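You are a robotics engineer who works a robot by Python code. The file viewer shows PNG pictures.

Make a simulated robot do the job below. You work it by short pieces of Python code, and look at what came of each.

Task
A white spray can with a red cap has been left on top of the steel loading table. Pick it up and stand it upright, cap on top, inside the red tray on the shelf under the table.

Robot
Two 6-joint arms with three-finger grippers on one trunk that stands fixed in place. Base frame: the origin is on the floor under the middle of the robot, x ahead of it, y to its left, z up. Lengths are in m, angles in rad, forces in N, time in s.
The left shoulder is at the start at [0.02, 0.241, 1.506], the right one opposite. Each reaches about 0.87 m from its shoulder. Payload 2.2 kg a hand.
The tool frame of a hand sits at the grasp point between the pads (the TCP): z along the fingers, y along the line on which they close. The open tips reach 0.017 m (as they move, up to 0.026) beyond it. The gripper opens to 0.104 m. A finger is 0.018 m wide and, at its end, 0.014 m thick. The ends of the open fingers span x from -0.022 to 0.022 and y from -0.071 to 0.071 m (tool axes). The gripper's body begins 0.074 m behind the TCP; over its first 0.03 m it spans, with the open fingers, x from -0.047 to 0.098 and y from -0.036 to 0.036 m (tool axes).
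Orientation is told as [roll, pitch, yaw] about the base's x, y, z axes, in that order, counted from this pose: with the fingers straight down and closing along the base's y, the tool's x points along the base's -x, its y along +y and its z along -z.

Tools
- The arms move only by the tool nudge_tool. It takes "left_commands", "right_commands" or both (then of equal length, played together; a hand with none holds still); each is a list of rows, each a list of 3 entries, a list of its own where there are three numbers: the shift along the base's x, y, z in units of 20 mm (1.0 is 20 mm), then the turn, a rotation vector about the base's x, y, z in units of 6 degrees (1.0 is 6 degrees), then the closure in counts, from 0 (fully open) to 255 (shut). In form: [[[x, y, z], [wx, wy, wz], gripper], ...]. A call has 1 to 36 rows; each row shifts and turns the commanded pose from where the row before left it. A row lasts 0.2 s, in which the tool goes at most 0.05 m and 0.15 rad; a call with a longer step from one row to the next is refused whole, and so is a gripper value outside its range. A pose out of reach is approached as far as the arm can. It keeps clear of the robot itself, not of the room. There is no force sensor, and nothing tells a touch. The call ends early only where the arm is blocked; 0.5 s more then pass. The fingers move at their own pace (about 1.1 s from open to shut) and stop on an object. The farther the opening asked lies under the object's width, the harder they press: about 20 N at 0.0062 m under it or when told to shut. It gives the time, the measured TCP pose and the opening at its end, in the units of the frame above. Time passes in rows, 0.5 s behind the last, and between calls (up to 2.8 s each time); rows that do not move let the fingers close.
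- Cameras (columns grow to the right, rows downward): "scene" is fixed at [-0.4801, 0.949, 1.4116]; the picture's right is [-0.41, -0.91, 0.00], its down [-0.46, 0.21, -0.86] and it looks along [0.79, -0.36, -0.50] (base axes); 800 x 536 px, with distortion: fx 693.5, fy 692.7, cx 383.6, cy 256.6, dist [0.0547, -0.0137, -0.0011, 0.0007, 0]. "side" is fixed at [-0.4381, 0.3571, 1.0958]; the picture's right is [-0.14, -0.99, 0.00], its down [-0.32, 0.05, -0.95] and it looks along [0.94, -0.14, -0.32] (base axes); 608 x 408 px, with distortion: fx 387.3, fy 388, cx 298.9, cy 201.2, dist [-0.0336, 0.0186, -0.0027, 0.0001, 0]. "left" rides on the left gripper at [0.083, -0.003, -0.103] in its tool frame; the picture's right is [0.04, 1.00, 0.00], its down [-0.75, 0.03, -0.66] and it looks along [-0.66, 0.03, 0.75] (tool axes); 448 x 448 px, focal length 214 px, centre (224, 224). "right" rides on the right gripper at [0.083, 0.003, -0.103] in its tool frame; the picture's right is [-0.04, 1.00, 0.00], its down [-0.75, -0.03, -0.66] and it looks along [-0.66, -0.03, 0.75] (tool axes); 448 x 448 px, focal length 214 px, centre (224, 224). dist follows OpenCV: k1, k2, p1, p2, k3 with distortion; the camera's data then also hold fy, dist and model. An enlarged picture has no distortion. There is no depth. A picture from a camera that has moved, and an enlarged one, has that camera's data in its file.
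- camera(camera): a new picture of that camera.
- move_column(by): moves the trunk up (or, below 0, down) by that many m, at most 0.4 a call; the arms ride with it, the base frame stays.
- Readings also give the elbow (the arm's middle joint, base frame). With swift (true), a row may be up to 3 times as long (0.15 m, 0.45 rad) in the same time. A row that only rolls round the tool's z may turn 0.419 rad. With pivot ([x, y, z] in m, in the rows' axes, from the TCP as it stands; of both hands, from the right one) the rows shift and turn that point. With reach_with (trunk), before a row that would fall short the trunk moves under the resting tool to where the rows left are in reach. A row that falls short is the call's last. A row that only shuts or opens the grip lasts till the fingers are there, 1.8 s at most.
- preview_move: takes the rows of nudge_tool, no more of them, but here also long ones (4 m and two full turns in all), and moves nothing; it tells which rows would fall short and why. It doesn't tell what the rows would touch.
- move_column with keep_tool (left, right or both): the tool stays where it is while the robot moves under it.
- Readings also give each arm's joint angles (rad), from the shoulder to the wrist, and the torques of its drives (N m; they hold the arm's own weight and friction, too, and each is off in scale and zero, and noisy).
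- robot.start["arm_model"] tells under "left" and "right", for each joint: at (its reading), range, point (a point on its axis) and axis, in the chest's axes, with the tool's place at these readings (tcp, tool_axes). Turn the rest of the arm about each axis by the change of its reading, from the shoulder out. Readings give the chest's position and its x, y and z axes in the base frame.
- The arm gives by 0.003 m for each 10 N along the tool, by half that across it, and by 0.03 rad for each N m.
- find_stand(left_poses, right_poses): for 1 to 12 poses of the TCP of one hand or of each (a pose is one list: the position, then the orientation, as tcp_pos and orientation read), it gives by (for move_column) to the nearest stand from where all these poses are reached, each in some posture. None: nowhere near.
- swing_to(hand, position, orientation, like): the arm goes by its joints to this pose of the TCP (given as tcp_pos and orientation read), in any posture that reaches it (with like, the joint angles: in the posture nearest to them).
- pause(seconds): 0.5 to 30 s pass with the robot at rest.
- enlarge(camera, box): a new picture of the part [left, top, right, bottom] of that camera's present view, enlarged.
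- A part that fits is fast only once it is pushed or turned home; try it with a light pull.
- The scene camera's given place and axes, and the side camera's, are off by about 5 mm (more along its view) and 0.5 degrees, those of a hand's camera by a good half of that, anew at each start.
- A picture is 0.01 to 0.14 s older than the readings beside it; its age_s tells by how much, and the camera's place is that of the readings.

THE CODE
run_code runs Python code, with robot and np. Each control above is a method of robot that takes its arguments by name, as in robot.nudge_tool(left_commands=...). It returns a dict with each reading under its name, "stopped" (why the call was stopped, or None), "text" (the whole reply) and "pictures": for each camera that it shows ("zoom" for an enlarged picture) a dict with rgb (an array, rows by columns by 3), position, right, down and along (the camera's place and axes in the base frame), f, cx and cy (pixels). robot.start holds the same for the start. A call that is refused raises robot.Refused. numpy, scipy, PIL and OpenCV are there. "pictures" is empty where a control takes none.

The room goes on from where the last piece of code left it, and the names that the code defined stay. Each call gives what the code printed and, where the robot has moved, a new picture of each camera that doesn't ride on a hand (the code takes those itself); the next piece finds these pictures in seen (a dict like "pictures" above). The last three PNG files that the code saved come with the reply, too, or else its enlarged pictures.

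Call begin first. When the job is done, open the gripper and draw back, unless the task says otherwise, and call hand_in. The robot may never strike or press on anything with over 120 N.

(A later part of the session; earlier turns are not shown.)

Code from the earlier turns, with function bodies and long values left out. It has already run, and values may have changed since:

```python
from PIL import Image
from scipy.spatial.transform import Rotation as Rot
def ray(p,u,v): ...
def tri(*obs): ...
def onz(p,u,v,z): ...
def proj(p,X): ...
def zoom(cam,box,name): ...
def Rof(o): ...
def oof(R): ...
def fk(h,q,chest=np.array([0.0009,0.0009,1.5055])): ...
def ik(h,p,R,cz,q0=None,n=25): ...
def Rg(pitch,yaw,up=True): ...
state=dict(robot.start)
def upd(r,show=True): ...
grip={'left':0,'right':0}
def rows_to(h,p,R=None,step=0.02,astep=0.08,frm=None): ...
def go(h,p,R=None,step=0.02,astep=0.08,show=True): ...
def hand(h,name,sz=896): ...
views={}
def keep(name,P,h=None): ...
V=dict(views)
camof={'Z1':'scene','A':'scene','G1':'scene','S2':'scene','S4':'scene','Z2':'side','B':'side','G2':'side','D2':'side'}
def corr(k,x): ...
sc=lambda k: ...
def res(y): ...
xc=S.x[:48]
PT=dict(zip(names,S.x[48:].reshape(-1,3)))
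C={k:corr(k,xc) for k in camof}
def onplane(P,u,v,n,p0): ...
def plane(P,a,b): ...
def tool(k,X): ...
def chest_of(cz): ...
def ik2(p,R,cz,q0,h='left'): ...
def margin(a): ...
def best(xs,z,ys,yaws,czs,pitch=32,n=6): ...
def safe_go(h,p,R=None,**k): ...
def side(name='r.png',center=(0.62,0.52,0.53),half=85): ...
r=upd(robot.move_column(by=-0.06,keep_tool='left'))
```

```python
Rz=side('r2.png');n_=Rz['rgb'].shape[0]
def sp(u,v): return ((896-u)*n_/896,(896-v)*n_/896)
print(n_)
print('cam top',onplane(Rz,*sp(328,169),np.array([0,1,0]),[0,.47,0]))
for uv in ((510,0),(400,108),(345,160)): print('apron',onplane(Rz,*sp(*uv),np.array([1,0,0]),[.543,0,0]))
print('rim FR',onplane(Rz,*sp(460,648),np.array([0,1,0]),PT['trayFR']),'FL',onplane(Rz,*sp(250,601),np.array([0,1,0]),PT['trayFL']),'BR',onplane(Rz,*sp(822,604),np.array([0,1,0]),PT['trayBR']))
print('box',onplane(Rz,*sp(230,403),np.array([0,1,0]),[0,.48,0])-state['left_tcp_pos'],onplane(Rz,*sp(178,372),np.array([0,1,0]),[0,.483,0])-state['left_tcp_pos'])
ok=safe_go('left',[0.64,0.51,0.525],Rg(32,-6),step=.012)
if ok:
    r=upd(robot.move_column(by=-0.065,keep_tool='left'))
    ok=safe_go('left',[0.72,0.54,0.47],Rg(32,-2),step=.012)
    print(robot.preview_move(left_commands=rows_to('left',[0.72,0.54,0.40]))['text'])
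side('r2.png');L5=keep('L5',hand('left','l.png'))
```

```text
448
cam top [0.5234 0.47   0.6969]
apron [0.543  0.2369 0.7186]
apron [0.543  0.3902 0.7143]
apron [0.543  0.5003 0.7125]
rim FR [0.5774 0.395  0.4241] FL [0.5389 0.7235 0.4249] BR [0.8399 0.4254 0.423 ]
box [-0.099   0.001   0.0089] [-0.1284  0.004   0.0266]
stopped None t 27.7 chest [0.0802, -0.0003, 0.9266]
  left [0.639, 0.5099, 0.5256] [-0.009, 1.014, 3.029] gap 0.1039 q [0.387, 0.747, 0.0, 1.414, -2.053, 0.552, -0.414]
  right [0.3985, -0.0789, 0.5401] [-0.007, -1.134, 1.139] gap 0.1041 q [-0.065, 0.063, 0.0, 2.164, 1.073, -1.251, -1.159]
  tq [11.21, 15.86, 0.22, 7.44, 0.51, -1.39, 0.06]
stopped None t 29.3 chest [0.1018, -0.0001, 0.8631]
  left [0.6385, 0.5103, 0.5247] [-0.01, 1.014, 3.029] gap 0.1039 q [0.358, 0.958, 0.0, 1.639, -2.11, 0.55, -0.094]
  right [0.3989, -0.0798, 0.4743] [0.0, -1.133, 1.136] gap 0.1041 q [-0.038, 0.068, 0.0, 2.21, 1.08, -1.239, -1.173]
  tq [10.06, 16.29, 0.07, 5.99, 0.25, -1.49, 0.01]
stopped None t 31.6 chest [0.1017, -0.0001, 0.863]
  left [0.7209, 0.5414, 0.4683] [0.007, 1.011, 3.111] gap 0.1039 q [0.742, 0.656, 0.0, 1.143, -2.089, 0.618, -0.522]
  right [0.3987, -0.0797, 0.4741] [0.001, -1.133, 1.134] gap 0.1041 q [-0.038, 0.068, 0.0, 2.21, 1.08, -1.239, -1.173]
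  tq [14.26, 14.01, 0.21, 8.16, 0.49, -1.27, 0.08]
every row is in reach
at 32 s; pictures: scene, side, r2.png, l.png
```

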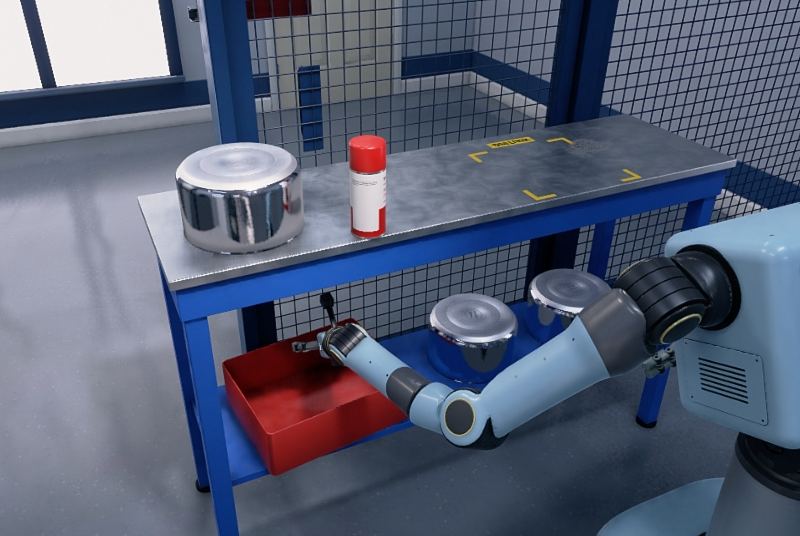

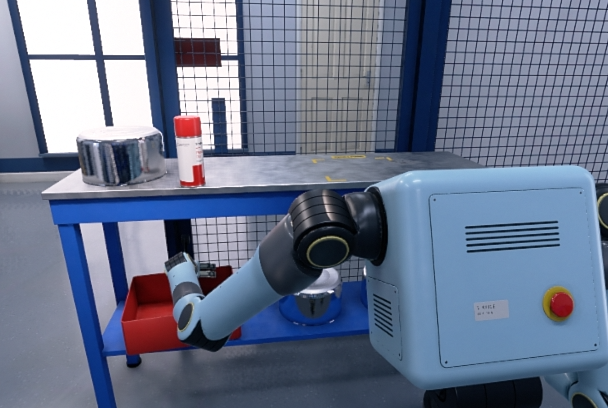

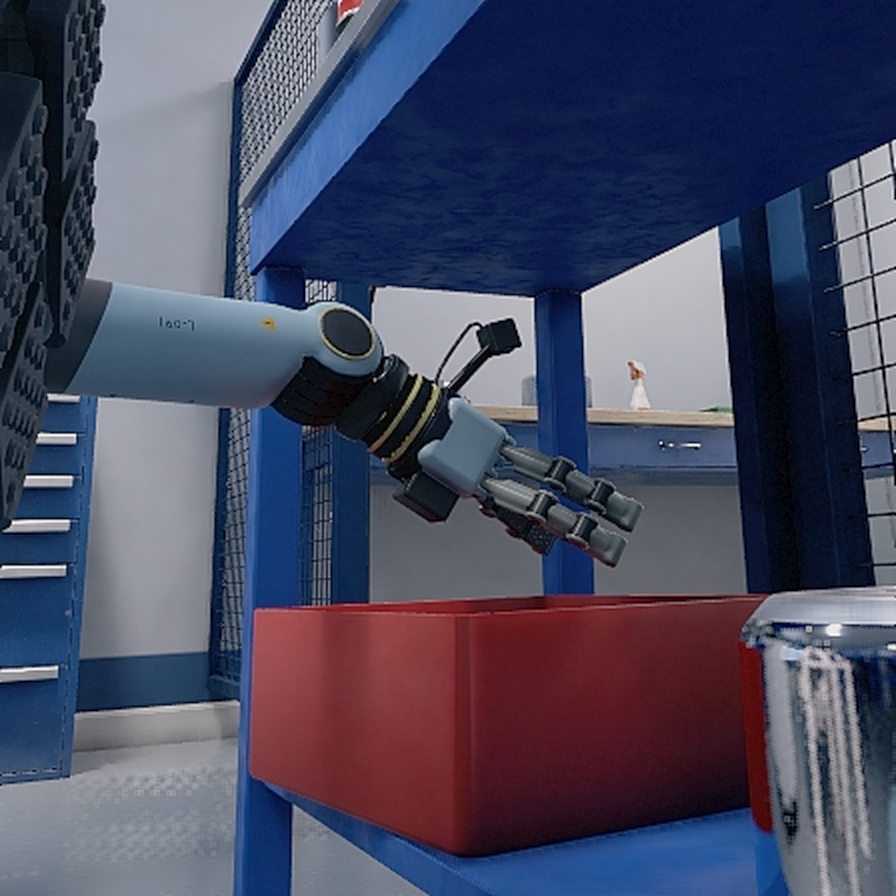

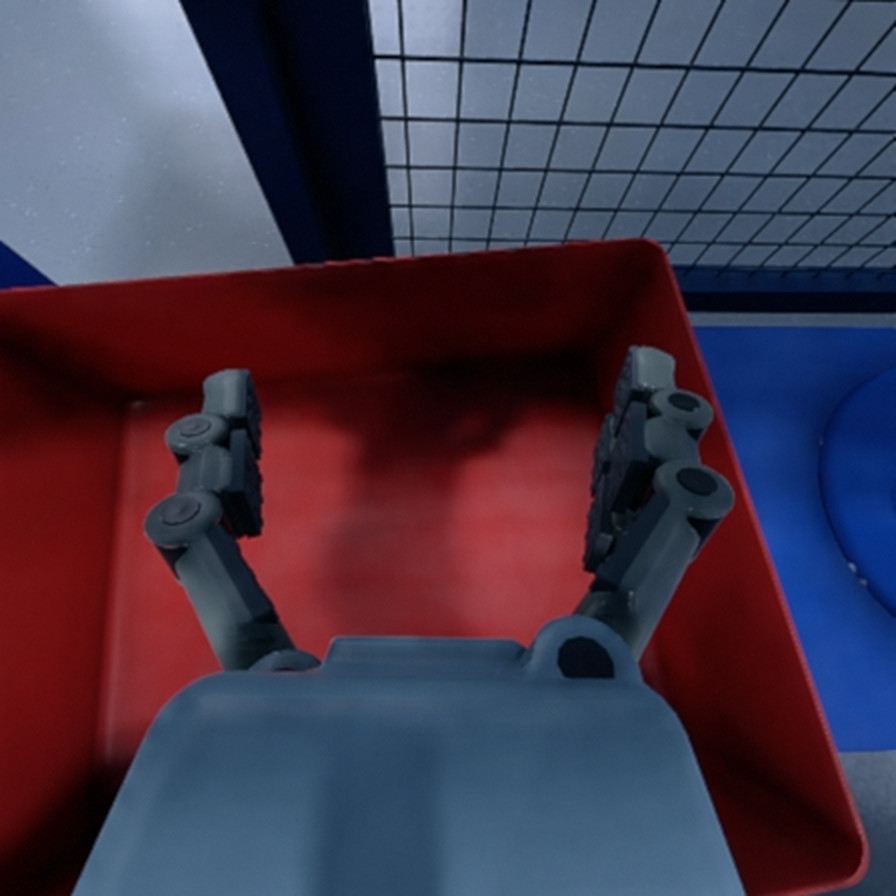

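```python
Rz5=side('r2.png')
V['L5']=views['L5'];camof['L5']='hand';C['L5']=corr('L5',xc)
h=lambda k,u,v:(C[k],u/2,v/2)
print('floorBL',tri(h('L5',128,400),h('L4',158,122),h('L3',256,305)))
print('floorBR',tri(h('L5',590,350),h('L4',509,112),h('L3',480,292)))
print('rimBR',tri(h('L5',657,243),h('L3',489,237),(C['S4'],339,169)))
print('rimFR',tri(h('L5',863,873),h('L4',588,270),h('L3',519,428)))
for nm,uv in (('trayFRb',(463,855)),('trayFLb',(251,775)),('trayFR',(462,614)),('trayFL',(254,609))):
    print(nm,onplane(Rz5,*sp(*uv),np.array([0,1,0]),PT[nm]))
print('apron FL corner',onplane(Rz5,*sp(251,275),np.array([0,1,0]),[0,.85,0]),'table FL',onplane(Rz5,*sp(238,205),np.array([0,1,0]),PT['tabFL']))
print('camtop',onplane(Rz5,*sp(512,318),np.array([0,1,0]),[0,.528,0])-state['left_tcp_pos'])
ok=safe_go('left',[0.64,0.51,0.525],Rg(32,-6),step=.012)
if ok:
    r=upd(robot.move_column(by=0.065,keep_tool='left'))
    ok=safe_go('left',[0.57,0.48,0.535],Rg(32,-10),step=.012)
if ok:
    r=upd(robot.move_column(by=0.08,keep_tool='left'))
    ok=safe_go('left',[0.47,0.43,0.55],Rg(32,-17))
```

```text
floorBL (array([0.7985, 0.7535, 0.3078]), [0.0003, 0.0008, 0.0008])
floorBR (array([0.841 , 0.4208, 0.3026]), [0.0023, 0.0015, 0.0028])
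rimBR (array([0.8395, 0.4248, 0.4152]), [0.0008, 0.002, 0.0013])
rimFR (array([0.5782, 0.3958, 0.4178]), [0.0021, 0.0009, 0.0013])
trayFRb [0.5767 0.3964 0.3092]
trayFLb [0.5388 0.7226 0.3099]
trayFR [0.5779 0.395  0.4259]
trayFL [0.5374 0.7235 0.4277]
apron FL corner [0.5519 0.85   0.728 ] table FL [0.5391 0.8594 0.7994]
camtop [-0.0468 -0.0134  0.1553]
stopped None t 33.9 chest [0.1018, -0.0002, 0.863]
  left [0.6396, 0.5086, 0.5259] [-0.006, 1.012, 3.035] gap 0.1039 q [0.365, 0.953, 0.0, 1.646, -2.131, 0.567, -0.073]
  right [0.3987, -0.0798, 0.4739] [0.001, -1.133, 1.134] gap 0.1041 q [-0.038, 0.068, 0.0, 2.208, 1.08, -1.239, -1.173]
  tq [10.66, 17.03, 0.08, 5.79, 0.25, -1.3, -0.02]
stopped None t 35.6 chest [0.0815, -0.0004, 0.9223]
  left [0.6395, 0.5088, 0.5256] [-0.006, 1.01, 3.034] gap 0.1039 q [0.389, 0.754, 0.0, 1.435, -2.08, 0.564, -0.372]
  right [0.3988, -0.0787, 0.5401] [-0.018, -1.14, 1.148] gap 0.1041 q [-0.065, 0.063, 0.0, 2.173, 1.079, -1.251, -1.161]
  tq [11.67, 15.34, 0.15, 7.64, 0.36, -1.2, 0.1]
stopped None t 37.3 chest [0.0815, -0.0003, 0.9223]
  left [0.5714, 0.4811, 0.534] [-0.001, 1.013, 2.965] gap 0.1039 q [0.08, 0.948, 0.0, 1.696, -2.058, 0.401, -0.183]
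  right [0.3985, -0.0783, 0.5387] [-0.017, -1.142, 1.152] gap 0.1041 q [-0.065, 0.068, 0.0, 2.171, 1.082, -1.248, -1.162]
  tq [8.7, 15.59, 0.15, 5.54, 0.3, -1.31, 0.06]
stopped None t 39.2 chest [0.0558, 0.0009, 1.0042]
  left [0.571, 0.4809, 0.5336] [-0.001, 1.013, 2.964] gap 0.1039 q [0.162, 0.681, 0.0, 1.389, -1.85, 0.452, -0.707]
  right [0.3999, -0.0793, 0.6175] [-0.018, -1.139, 1.152] gap 0.1041 q [-0.087, 0.061, 0.0, 2.112, 1.075, -1.262, -1.148]
  tq [8.99, 14.79, 0.08, 7.76, 0.49, -1.0, 0.07]
stopped None t 40.9 chest [0.0559, 0.0009, 1.0042]
  left [0.4706, 0.4292, 0.5508] [0.001, 1.014, 2.851] gap 0.1039 q [-0.239, 0.867, 0.0, 1.752, -1.819, 0.258, -0.576]
  right [0.4, -0.0794, 0.6179] [-0.019, -1.141, 1.153] gap 0.1041 q [-0.087, 0.063, 0.0, 2.112, 1.077, -1.262, -1.148]
  tq [5.34, 12.78, 0.07, 6.29, 0.37, -1.1, 0.06]
at 41 s; pictures: scene, side, r2.png
```

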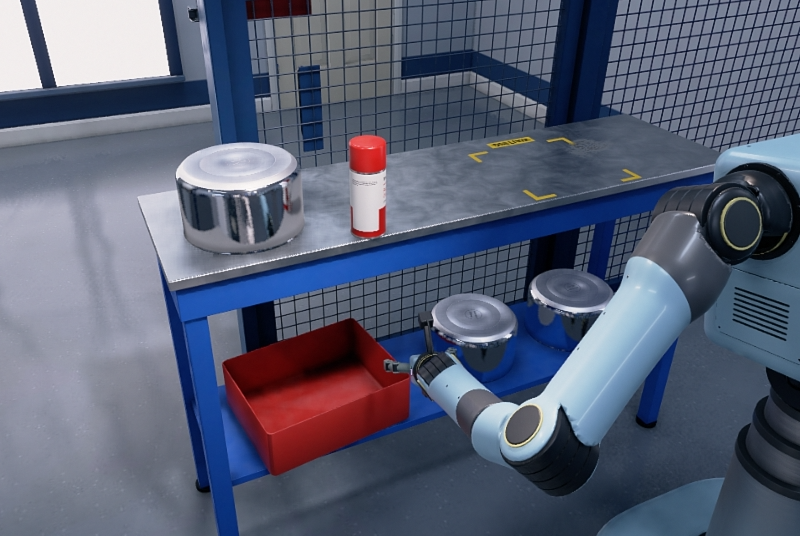

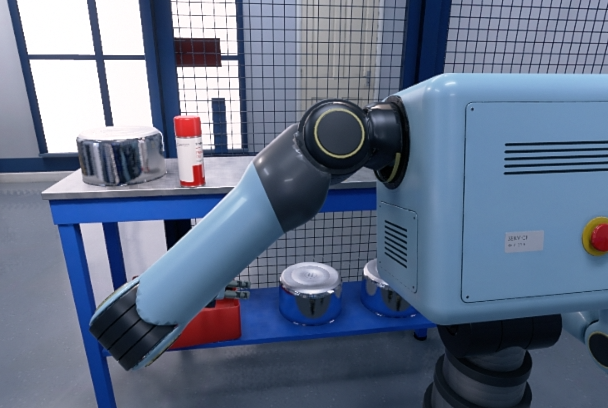

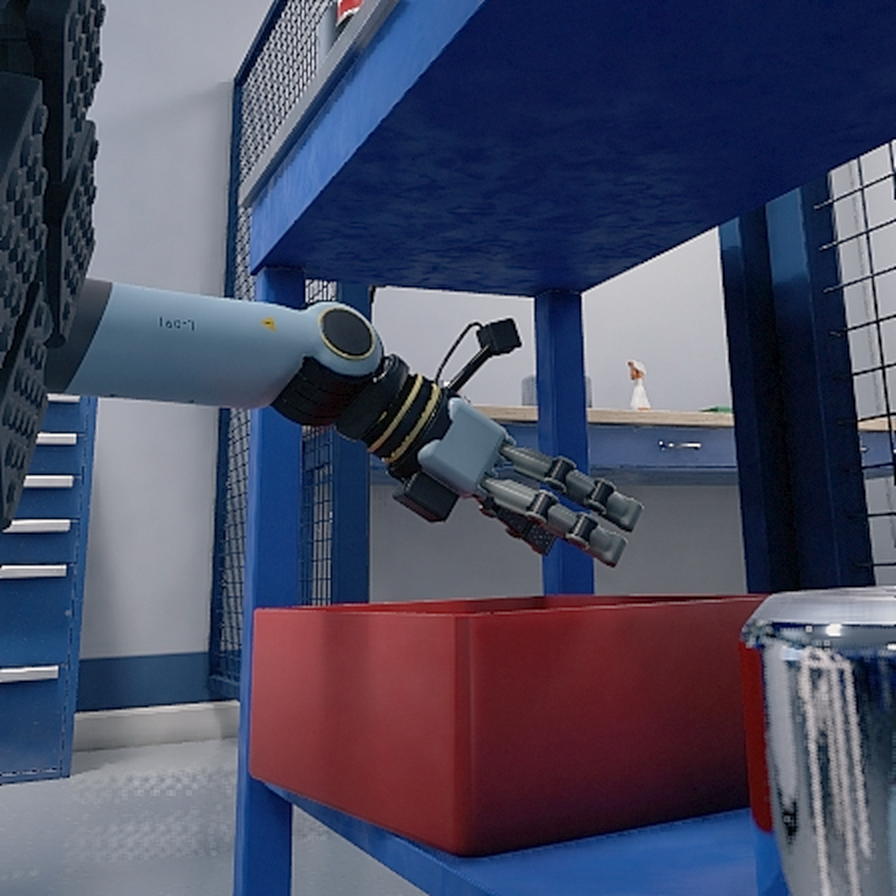

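```python
r=upd(robot.move_column(by=0.12))
if abs(state['left_tcp_pos'][0]-0.47)<0.01:
    r=upd(robot.move_column(by=0.24))
    ok=safe_go('left',[0.485,0.4965,0.925],Rg(32,0),step=.012)
    L6=keep('L6',hand('left','l.png'))
    side('r2.png',center=(0.55,0.5,0.9),half=60)
```

```text
stopped None t 42.9 chest [0.0283, 0.0001, 1.1238]
  left [0.4712, 0.4294, 0.6702] [0.005, 1.012, 2.852] gap 0.1039 q [-0.234, 0.794, 0.0, 1.686, -1.836, 0.354, -0.618]
  right [0.3996, -0.0786, 0.7385] [0.002, -1.136, 1.136] gap 0.1041 q [-0.112, 0.054, 0.0, 2.035, 1.066, -1.279, -1.138]
  tq [5.45, 13.95, 0.12, 7.2, 0.37, -1.19, 0.1]
stopped None t 46.3 chest [0.0033, 0.0003, 1.3634]
  left [0.4709, 0.429, 0.9104] [0.005, 1.012, 2.852] gap 0.1039 q [-0.229, 0.733, 0.0, 1.614, -1.85, 0.428, -0.663]
  right [0.3982, -0.0789, 0.9794] [-0.004, -1.137, 1.138] gap 0.1041 q [-0.138, 0.047, 0.0, 1.963, 1.065, -1.283, -1.143]
  tq [6.66, 13.52, 0.11, 7.55, 0.46, -1.15, 0.06]
stopped None t 48.2 chest [0.0032, -0.0001, 1.3635]
  left [0.485, 0.4952, 0.9246] [0.003, 1.015, -3.139] gap 0.1039 q [-0.215, 0.782, 0.0, 1.607, -2.424, 0.36, 0.07]
  right [0.3984, -0.0778, 0.979] [-0.005, -1.138, 1.142] gap 0.1041 q [-0.136, 0.049, 0.0, 1.963, 1.065, -1.283, -1.141]
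  tq [7.88, 14.98, 0.16, 6.69, 0.08, -1.32, 0.05]
at 48 s; pictures: scene, side, l.png, r2.png
```

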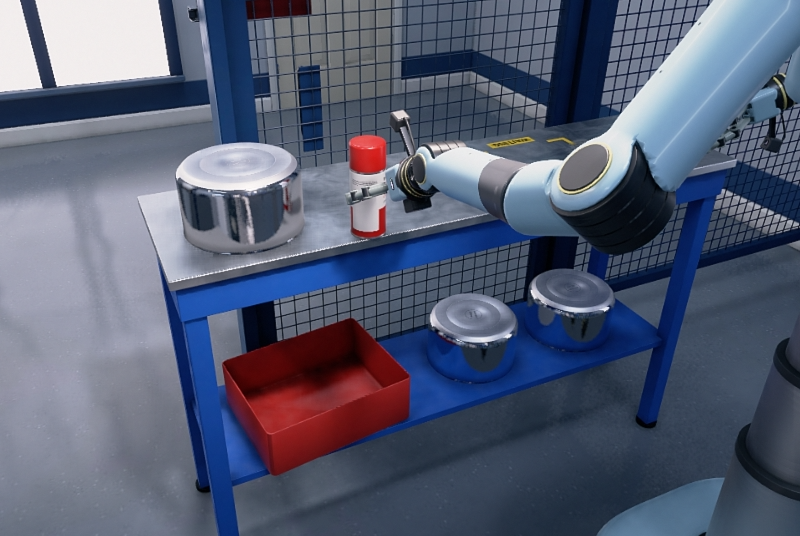

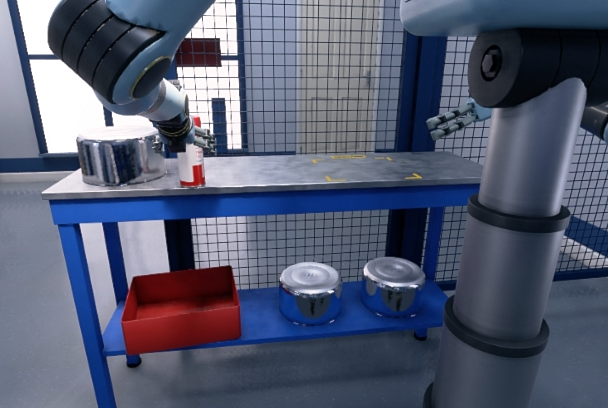

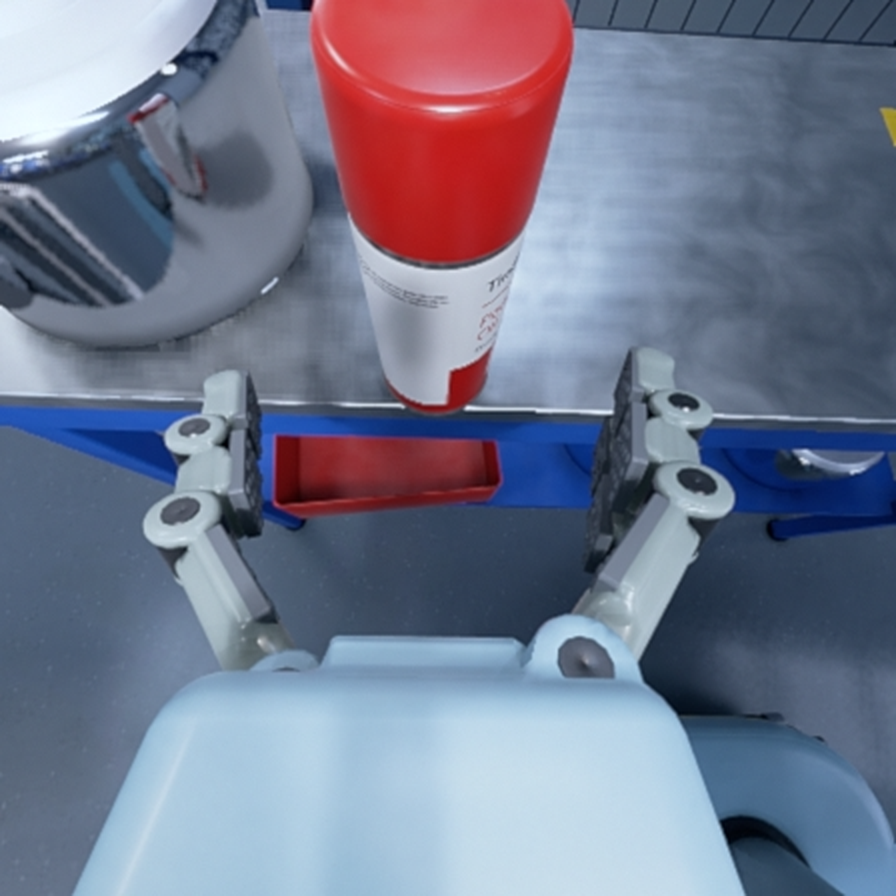

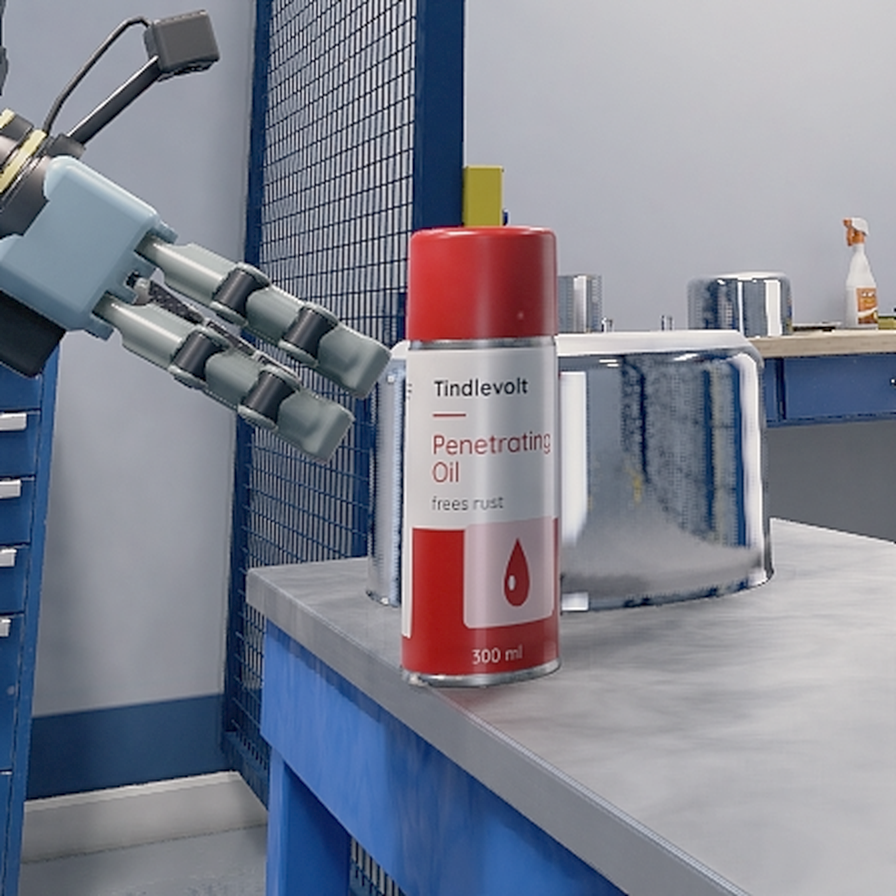

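```python
Rz=side('r2.png',center=(0.55,0.5,0.9),half=60);n_=Rz['rgb'].shape[0]
for nm,uv in (('top',(483,229)),('chime',(483,340)),('bottom',(482,672))):
    print(nm,onplane(Rz,*sp(*uv),np.array([.3,.95,0]),[.567,.4965,0]))
print('camtop',onplane(Rz,*sp(205,10),np.array([0,1,0]),[0,.482,0])-state['left_tcp_pos'])
V['L6']=views['L6'];camof['L6']='hand';C['L6']=corr('L6',xc)
n1,o=plane(C['L6'],(157,25),(174,106));n2,_=plane(C['L6'],(286,25),(262.5,113))
s1=np.sign(n1@(PT['cantop']-o));s2=np.sign(n2@(PT['cantop']-o));rad=.0325;z_=.95
print(np.linalg.solve(np.array([s1*n1[:2],s2*n2[:2]]),[rad+s1*(n1@o-n1[2]*z_),rad+s2*(n2@o-n2[2]*z_)]))
ok=safe_go('left',[0.54,0.4965,0.912],Rg(32,0),step=.008)
L7=keep('L7',hand('left','l.png'))
Rz=side('r2.png',center=(0.55,0.5,0.9),half=60)
```

```text
top [0.5655 0.497  0.9881]
chime [0.5657 0.4969 0.9413]
bottom [0.5659 0.4968 0.8109]
camtop [-0.0446 -0.0132  0.1521]
[0.5707 0.4975]
stopped None t 50.2 chest [0.0032, -0.0, 1.3635]
  left [0.5391, 0.498, 0.9125] [0.003, 1.015, -3.139] gap 0.1039 q [0.005, 0.651, 0.0, 1.407, -2.271, 0.433, -0.246]
  right [0.3985, -0.0777, 0.9791] [-0.006, -1.136, 1.14] gap 0.1041 q [-0.136, 0.049, 0.0, 1.965, 1.065, -1.283, -1.141]
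  tq [9.97, 14.34, -0.01, 8.31, 0.19, -1.42, 0.05]
at 50 s; pictures: scene, side, l.png, r2.png
```

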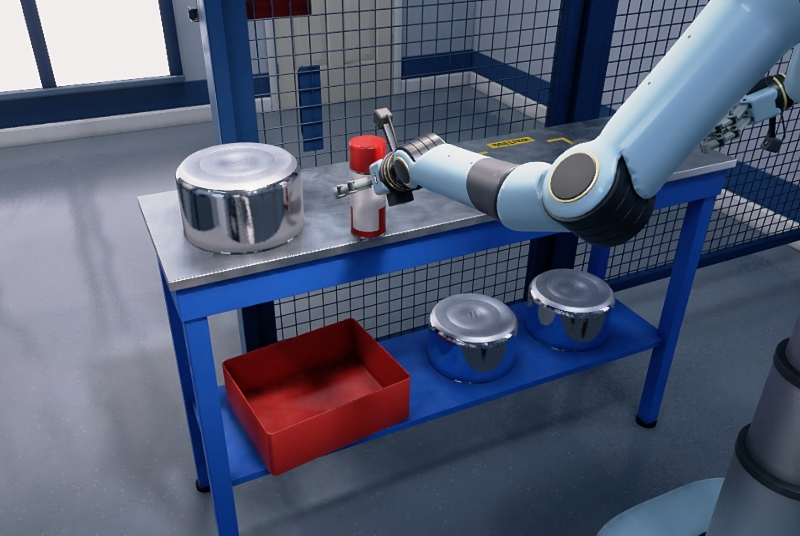

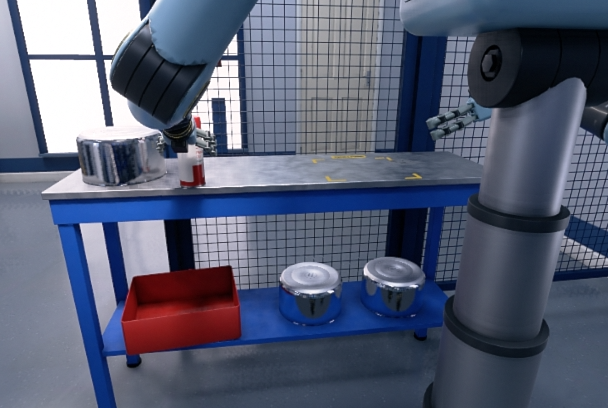

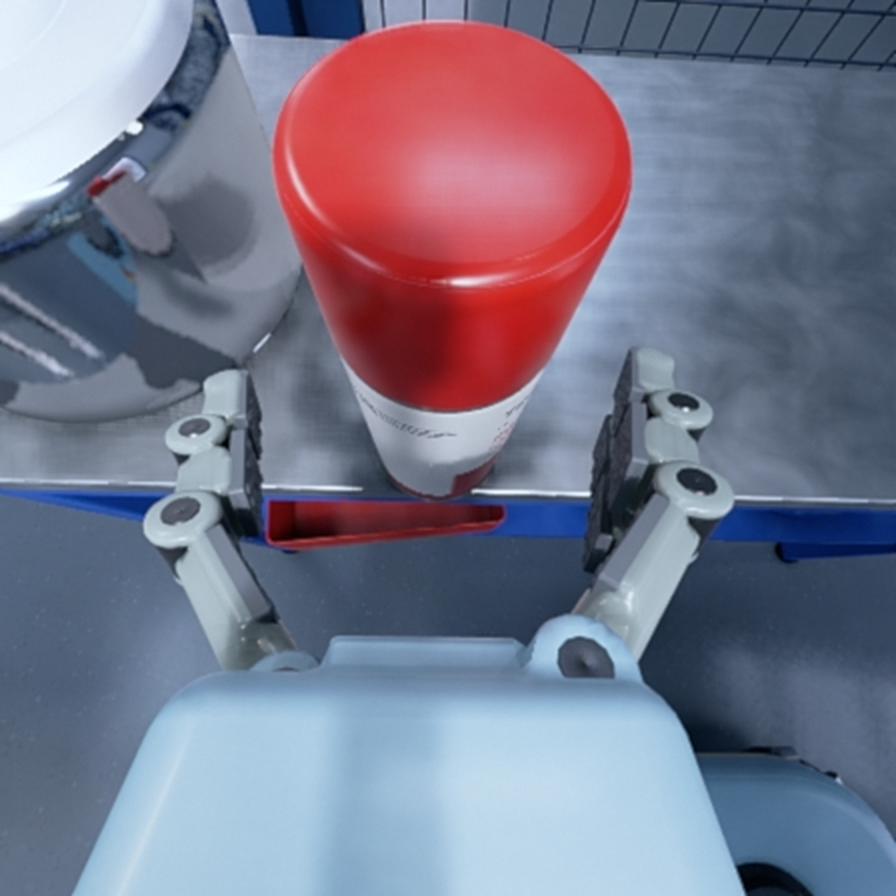

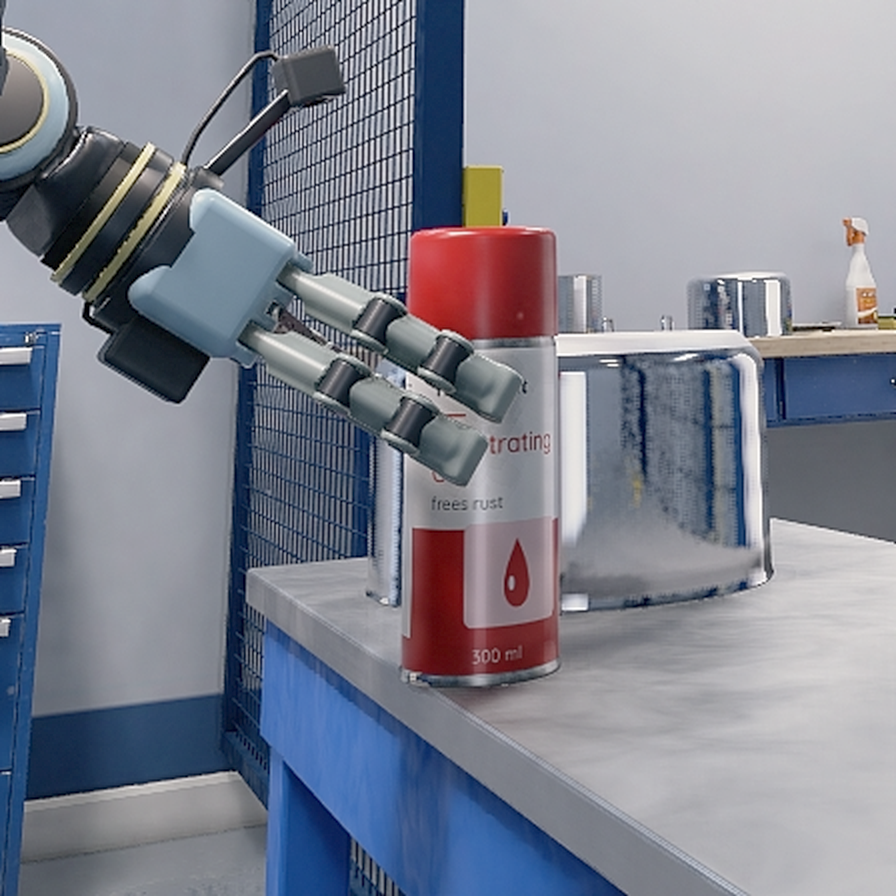

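```python
ok=safe_go('left',[0.568,0.4972,0.911],Rg(32,0),step=.006)
def setgrip(vals):
    r=upd(robot.nudge_tool(left_commands=[[[0,0,0],[0,0,0],int(v)] for v in vals]));grip['left']=int(vals[-1]);return r
setgrip([20,40,60,60])
L8=keep('L8',hand('left','l.png'))
Rz=side('r2.png',center=(0.55,0.5,0.9),half=60)
```

```text
stopped None t 51.7 chest [0.0033, -0.0001, 1.3635]
  left [0.5675, 0.4968, 0.9124] [0.0, 1.004, 3.136] gap 0.1039 q [0.115, 0.599, 0.0, 1.309, -2.265, 0.475, -0.33]
  right [0.3985, -0.0777, 0.9791] [-0.006, -1.136, 1.14] gap 0.1041 q [-0.136, 0.049, 0.0, 1.965, 1.065, -1.283, -1.141]
  tq [11.33, 13.88, 0.22, 8.75, 0.27, -1.25, 0.09]
stopped None t 53.3 chest [0.0033, -0.0, 1.3635]
  left [0.5677, 0.4966, 0.9122] [-0.002, 1.005, 3.138] gap 0.0798 q [0.115, 0.597, 0.0, 1.309, -2.267, 0.476, -0.33]
  right [0.3985, -0.0777, 0.9791] [-0.006, -1.136, 1.14] gap 0.1041 q [-0.136, 0.049, 0.0, 1.965, 1.065, -1.283, -1.141]
  tq [11.49, 13.13, 0.19, 8.3, 0.37, -1.35, 0.07]
at 53 s; pictures: scene, side, l.png, r2.png
```

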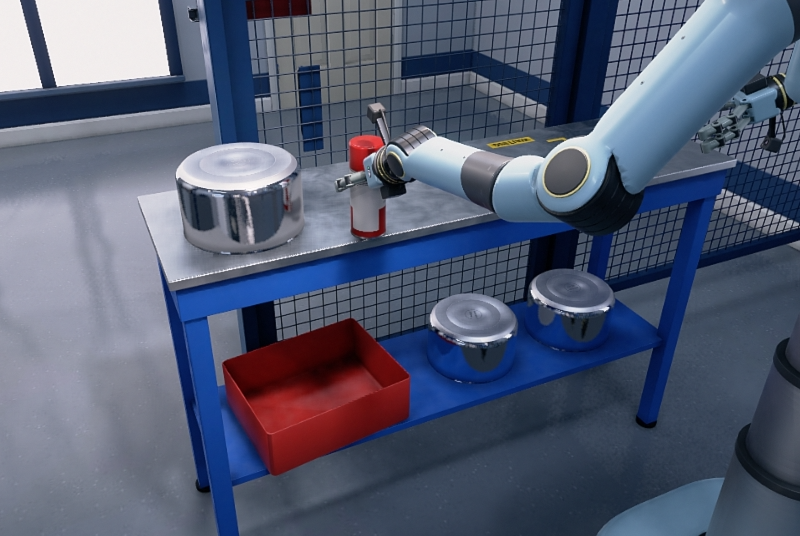

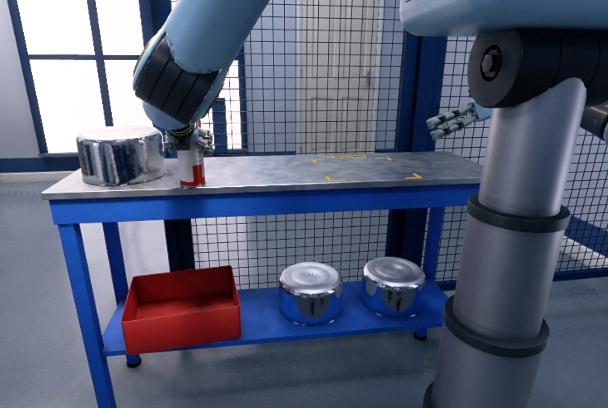

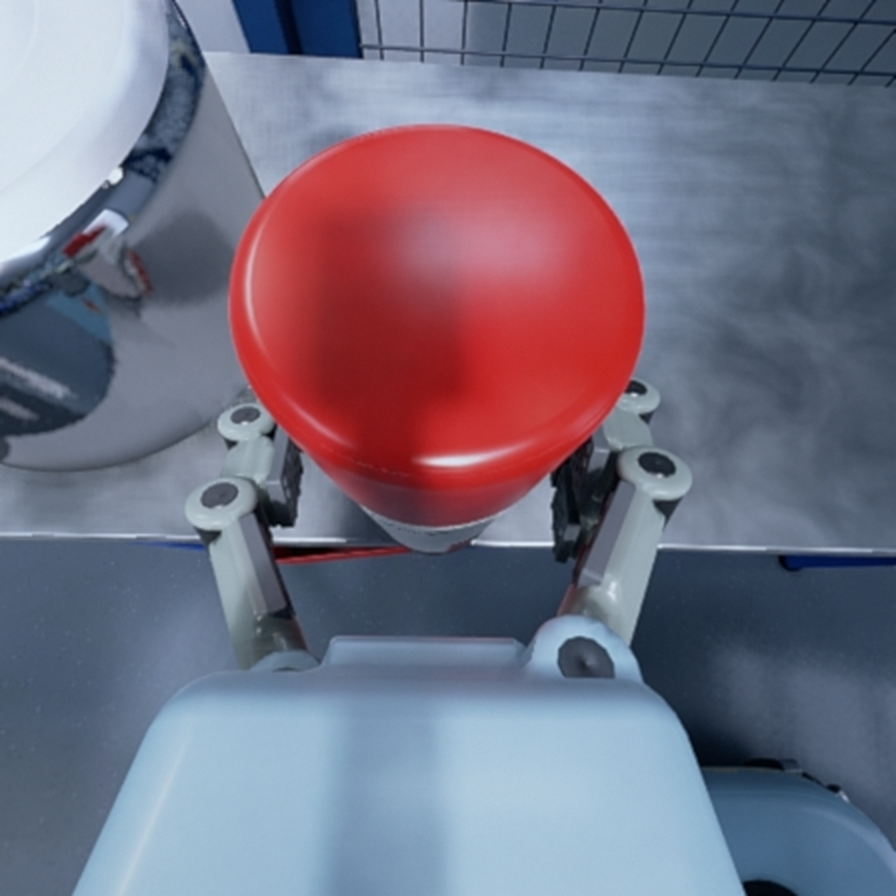

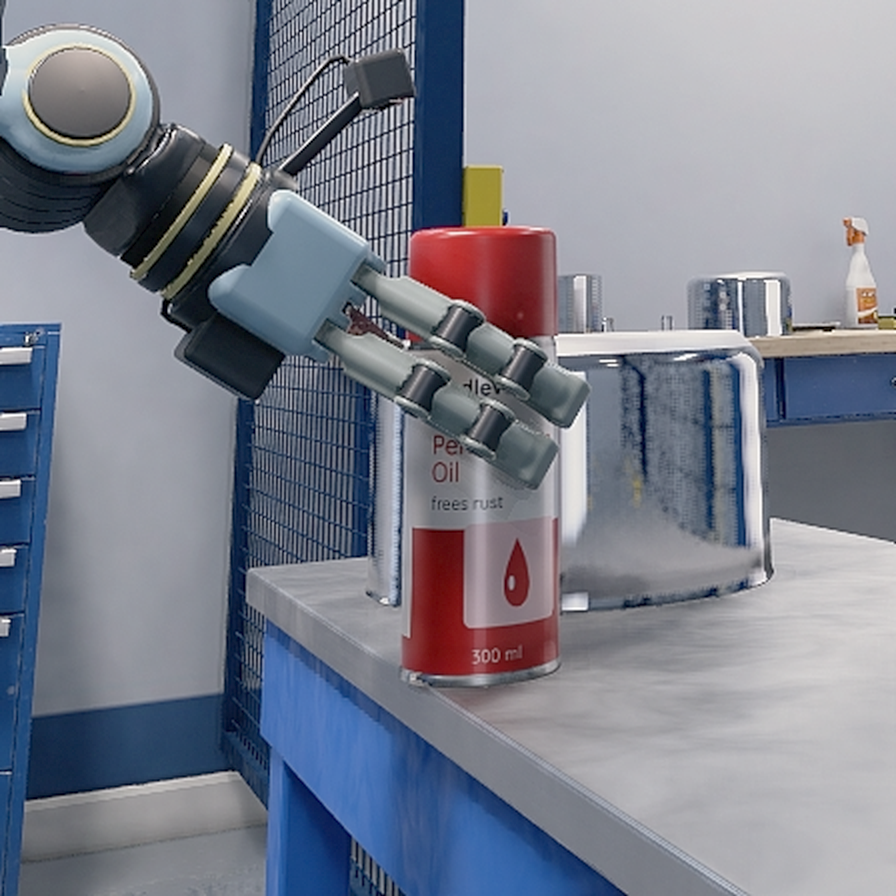

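```python
setgrip([72,82,92,100,110,125,140,140,140])
grasp=(np.array(state['left_tcp_pos']),Rof(state['left_orientation']))
L9=keep('L9',hand('left','l0.png'))
Rz9=side('r1.png',center=(0.55,0.5,0.9),half=60)
if 0.058<state['left_finger_gap']<0.069:
    go('left',grasp[0]+[0,0,0.025],None,step=.005)
    L10=keep('L10',hand('left','l.png'))
    Rz10=side('r2.png',center=(0.55,0.5,0.9),half=60)
```

```text
stopped None t 56.1 chest [0.0032, -0.0002, 1.3635]
  left [0.5675, 0.4966, 0.9124] [-0.007, 1.006, 3.132] gap 0.0672 q [0.115, 0.599, 0.0, 1.309, -2.267, 0.475, -0.33]
  right [0.3985, -0.0779, 0.9791] [-0.006, -1.136, 1.14] gap 0.1041 q [-0.136, 0.049, 0.0, 1.965, 1.065, -1.283, -1.141]
  tq [11.28, 13.94, 0.14, 7.54, 0.21, -1.26, 0.03]
stopped None t 57.7 chest [0.0036, 0.0002, 1.3635]
  left [0.5694, 0.4982, 0.9354] [-0.008, 1.004, 3.133] gap 0.0672 q [0.101, 0.637, 0.0, 1.388, -2.323, 0.522, -0.225]
  right [0.3987, -0.0776, 0.979] [-0.006, -1.136, 1.14] gap 0.1041 q [-0.136, 0.049, 0.0, 1.965, 1.065, -1.283, -1.141]
  tq [13.57, 14.12, 0.03, 9.44, 0.42, -2.0, 0.03]
at 58 s; pictures: scene, side, r1.png, l.png, r2.png
```

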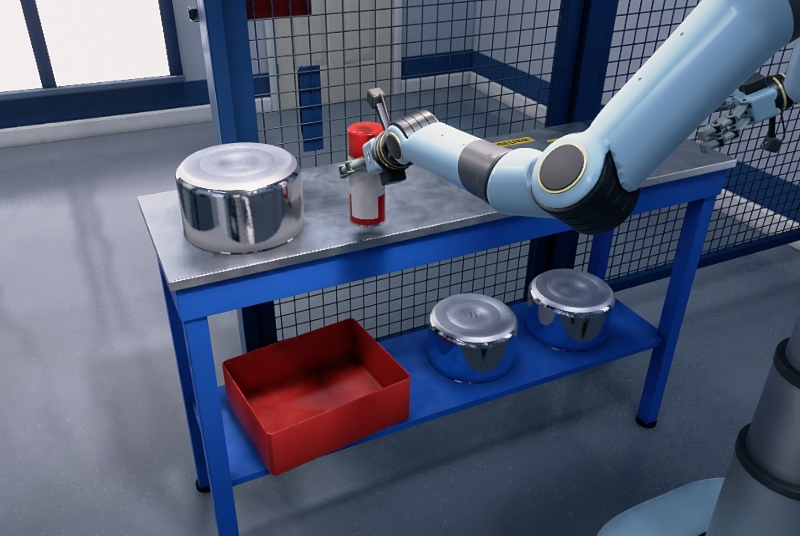

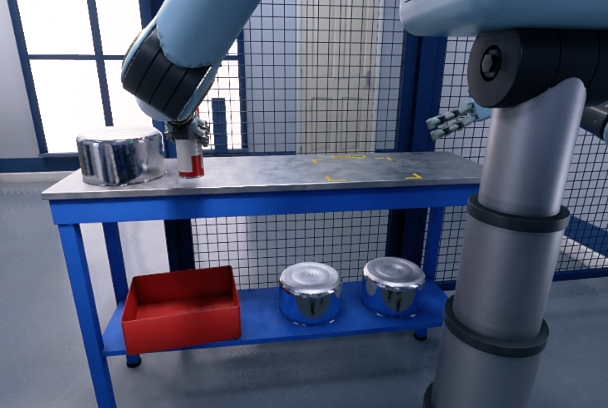

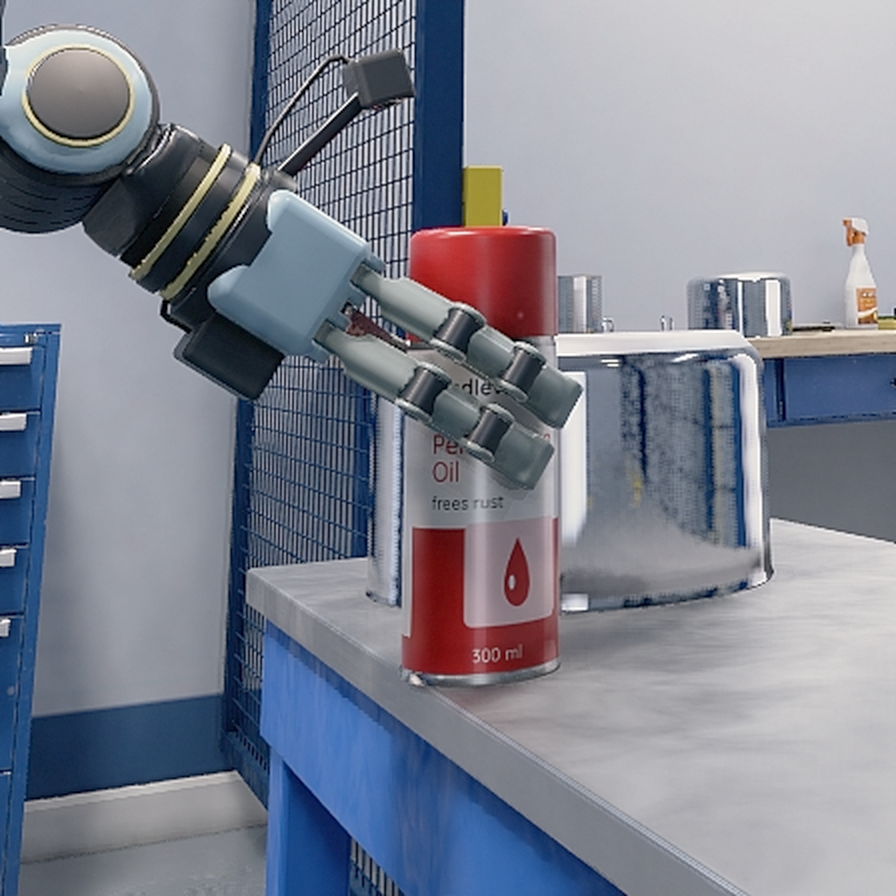

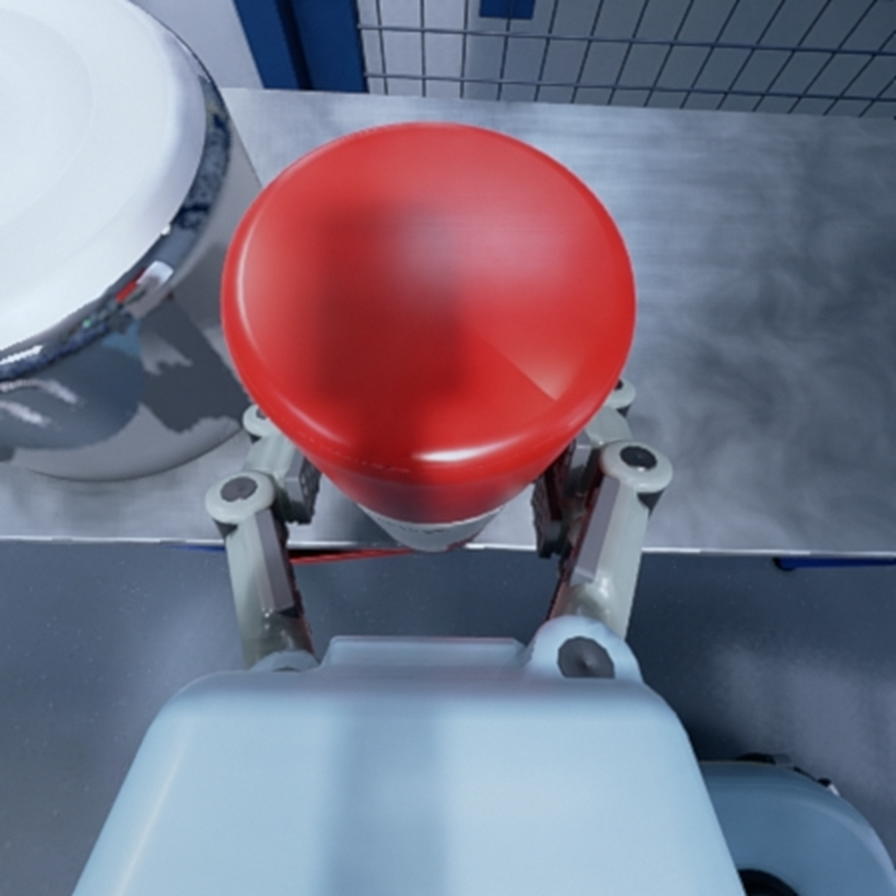

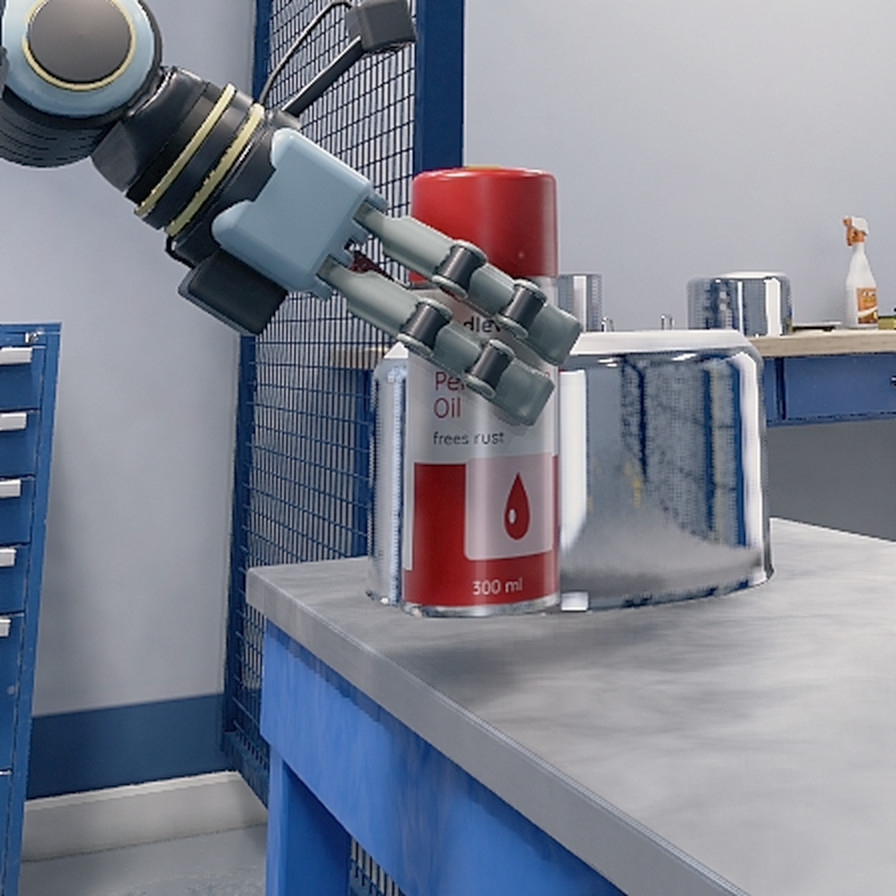

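```python
def Ry(deg): return Rot.from_rotvec([0,0,np.radians(deg)]).as_matrix()@Rg(32.3,0)
ok=safe_go('left',[0.472,0.43,0.93],Ry(-17),step=.012)
if ok:
    r=upd(robot.move_column(by=-0.2))
    if not r['stopped'] and abs(state['left_tcp_pos'][0]-0.472)<0.01:
        r=upd(robot.move_column(by=-0.16))
L11=keep('L11',hand('left','l.png'))
Rz=side('r2.png',center=(0.55,0.5,0.55),half=85)
```

```text
stopped None t 60.1 chest [0.0034, 0.0001, 1.3635]
  left [0.4721, 0.4297, 0.9323] [0.0, 1.012, 2.85] gap 0.0672 q [-0.246, 0.784, 0.0, 1.681, -1.927, 0.429, -0.527]
  right [0.3986, -0.0777, 0.979] [-0.006, -1.136, 1.14] gap 0.1041 q [-0.136, 0.049, 0.0, 1.963, 1.065, -1.283, -1.141]
  tq [9.16, 14.41, 0.19, 7.9, 0.57, -1.62, -0.01]
stopped None t 63.1 chest [0.0197, 0.0008, 1.1664]
  left [0.4724, 0.4281, 0.732] [0.0, 1.012, 2.85] gap 0.0672 q [-0.248, 0.829, 0.0, 1.723, -1.92, 0.374, -0.494]
  right [0.399, -0.0788, 0.7795] [-0.008, -1.136, 1.142] gap 0.1041 q [-0.119, 0.052, 0.0, 2.009, 1.068, -1.276, -1.145]
  tq [8.06, 13.62, 0.19, 7.8, 0.59, -1.71, -0.03]
stopped None t 65.6 chest [0.0561, 0.0003, 1.0057]
  left [0.4714, 0.4288, 0.5717] [0.003, 1.01, 2.853] gap 0.0672 q [-0.267, 0.934, 0.0, 1.808, -1.96, 0.243, -0.365]
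  right [0.3989, -0.0788, 0.6185] [-0.012, -1.133, 1.146] gap 0.1041 q [-0.087, 0.058, 0.0, 2.107, 1.068, -1.267, -1.15]
  tq [6.8, 13.52, 0.19, 7.15, 0.37, -1.77, 0.03]
at 66 s; pictures: scene, side, l.png, r2.png
```

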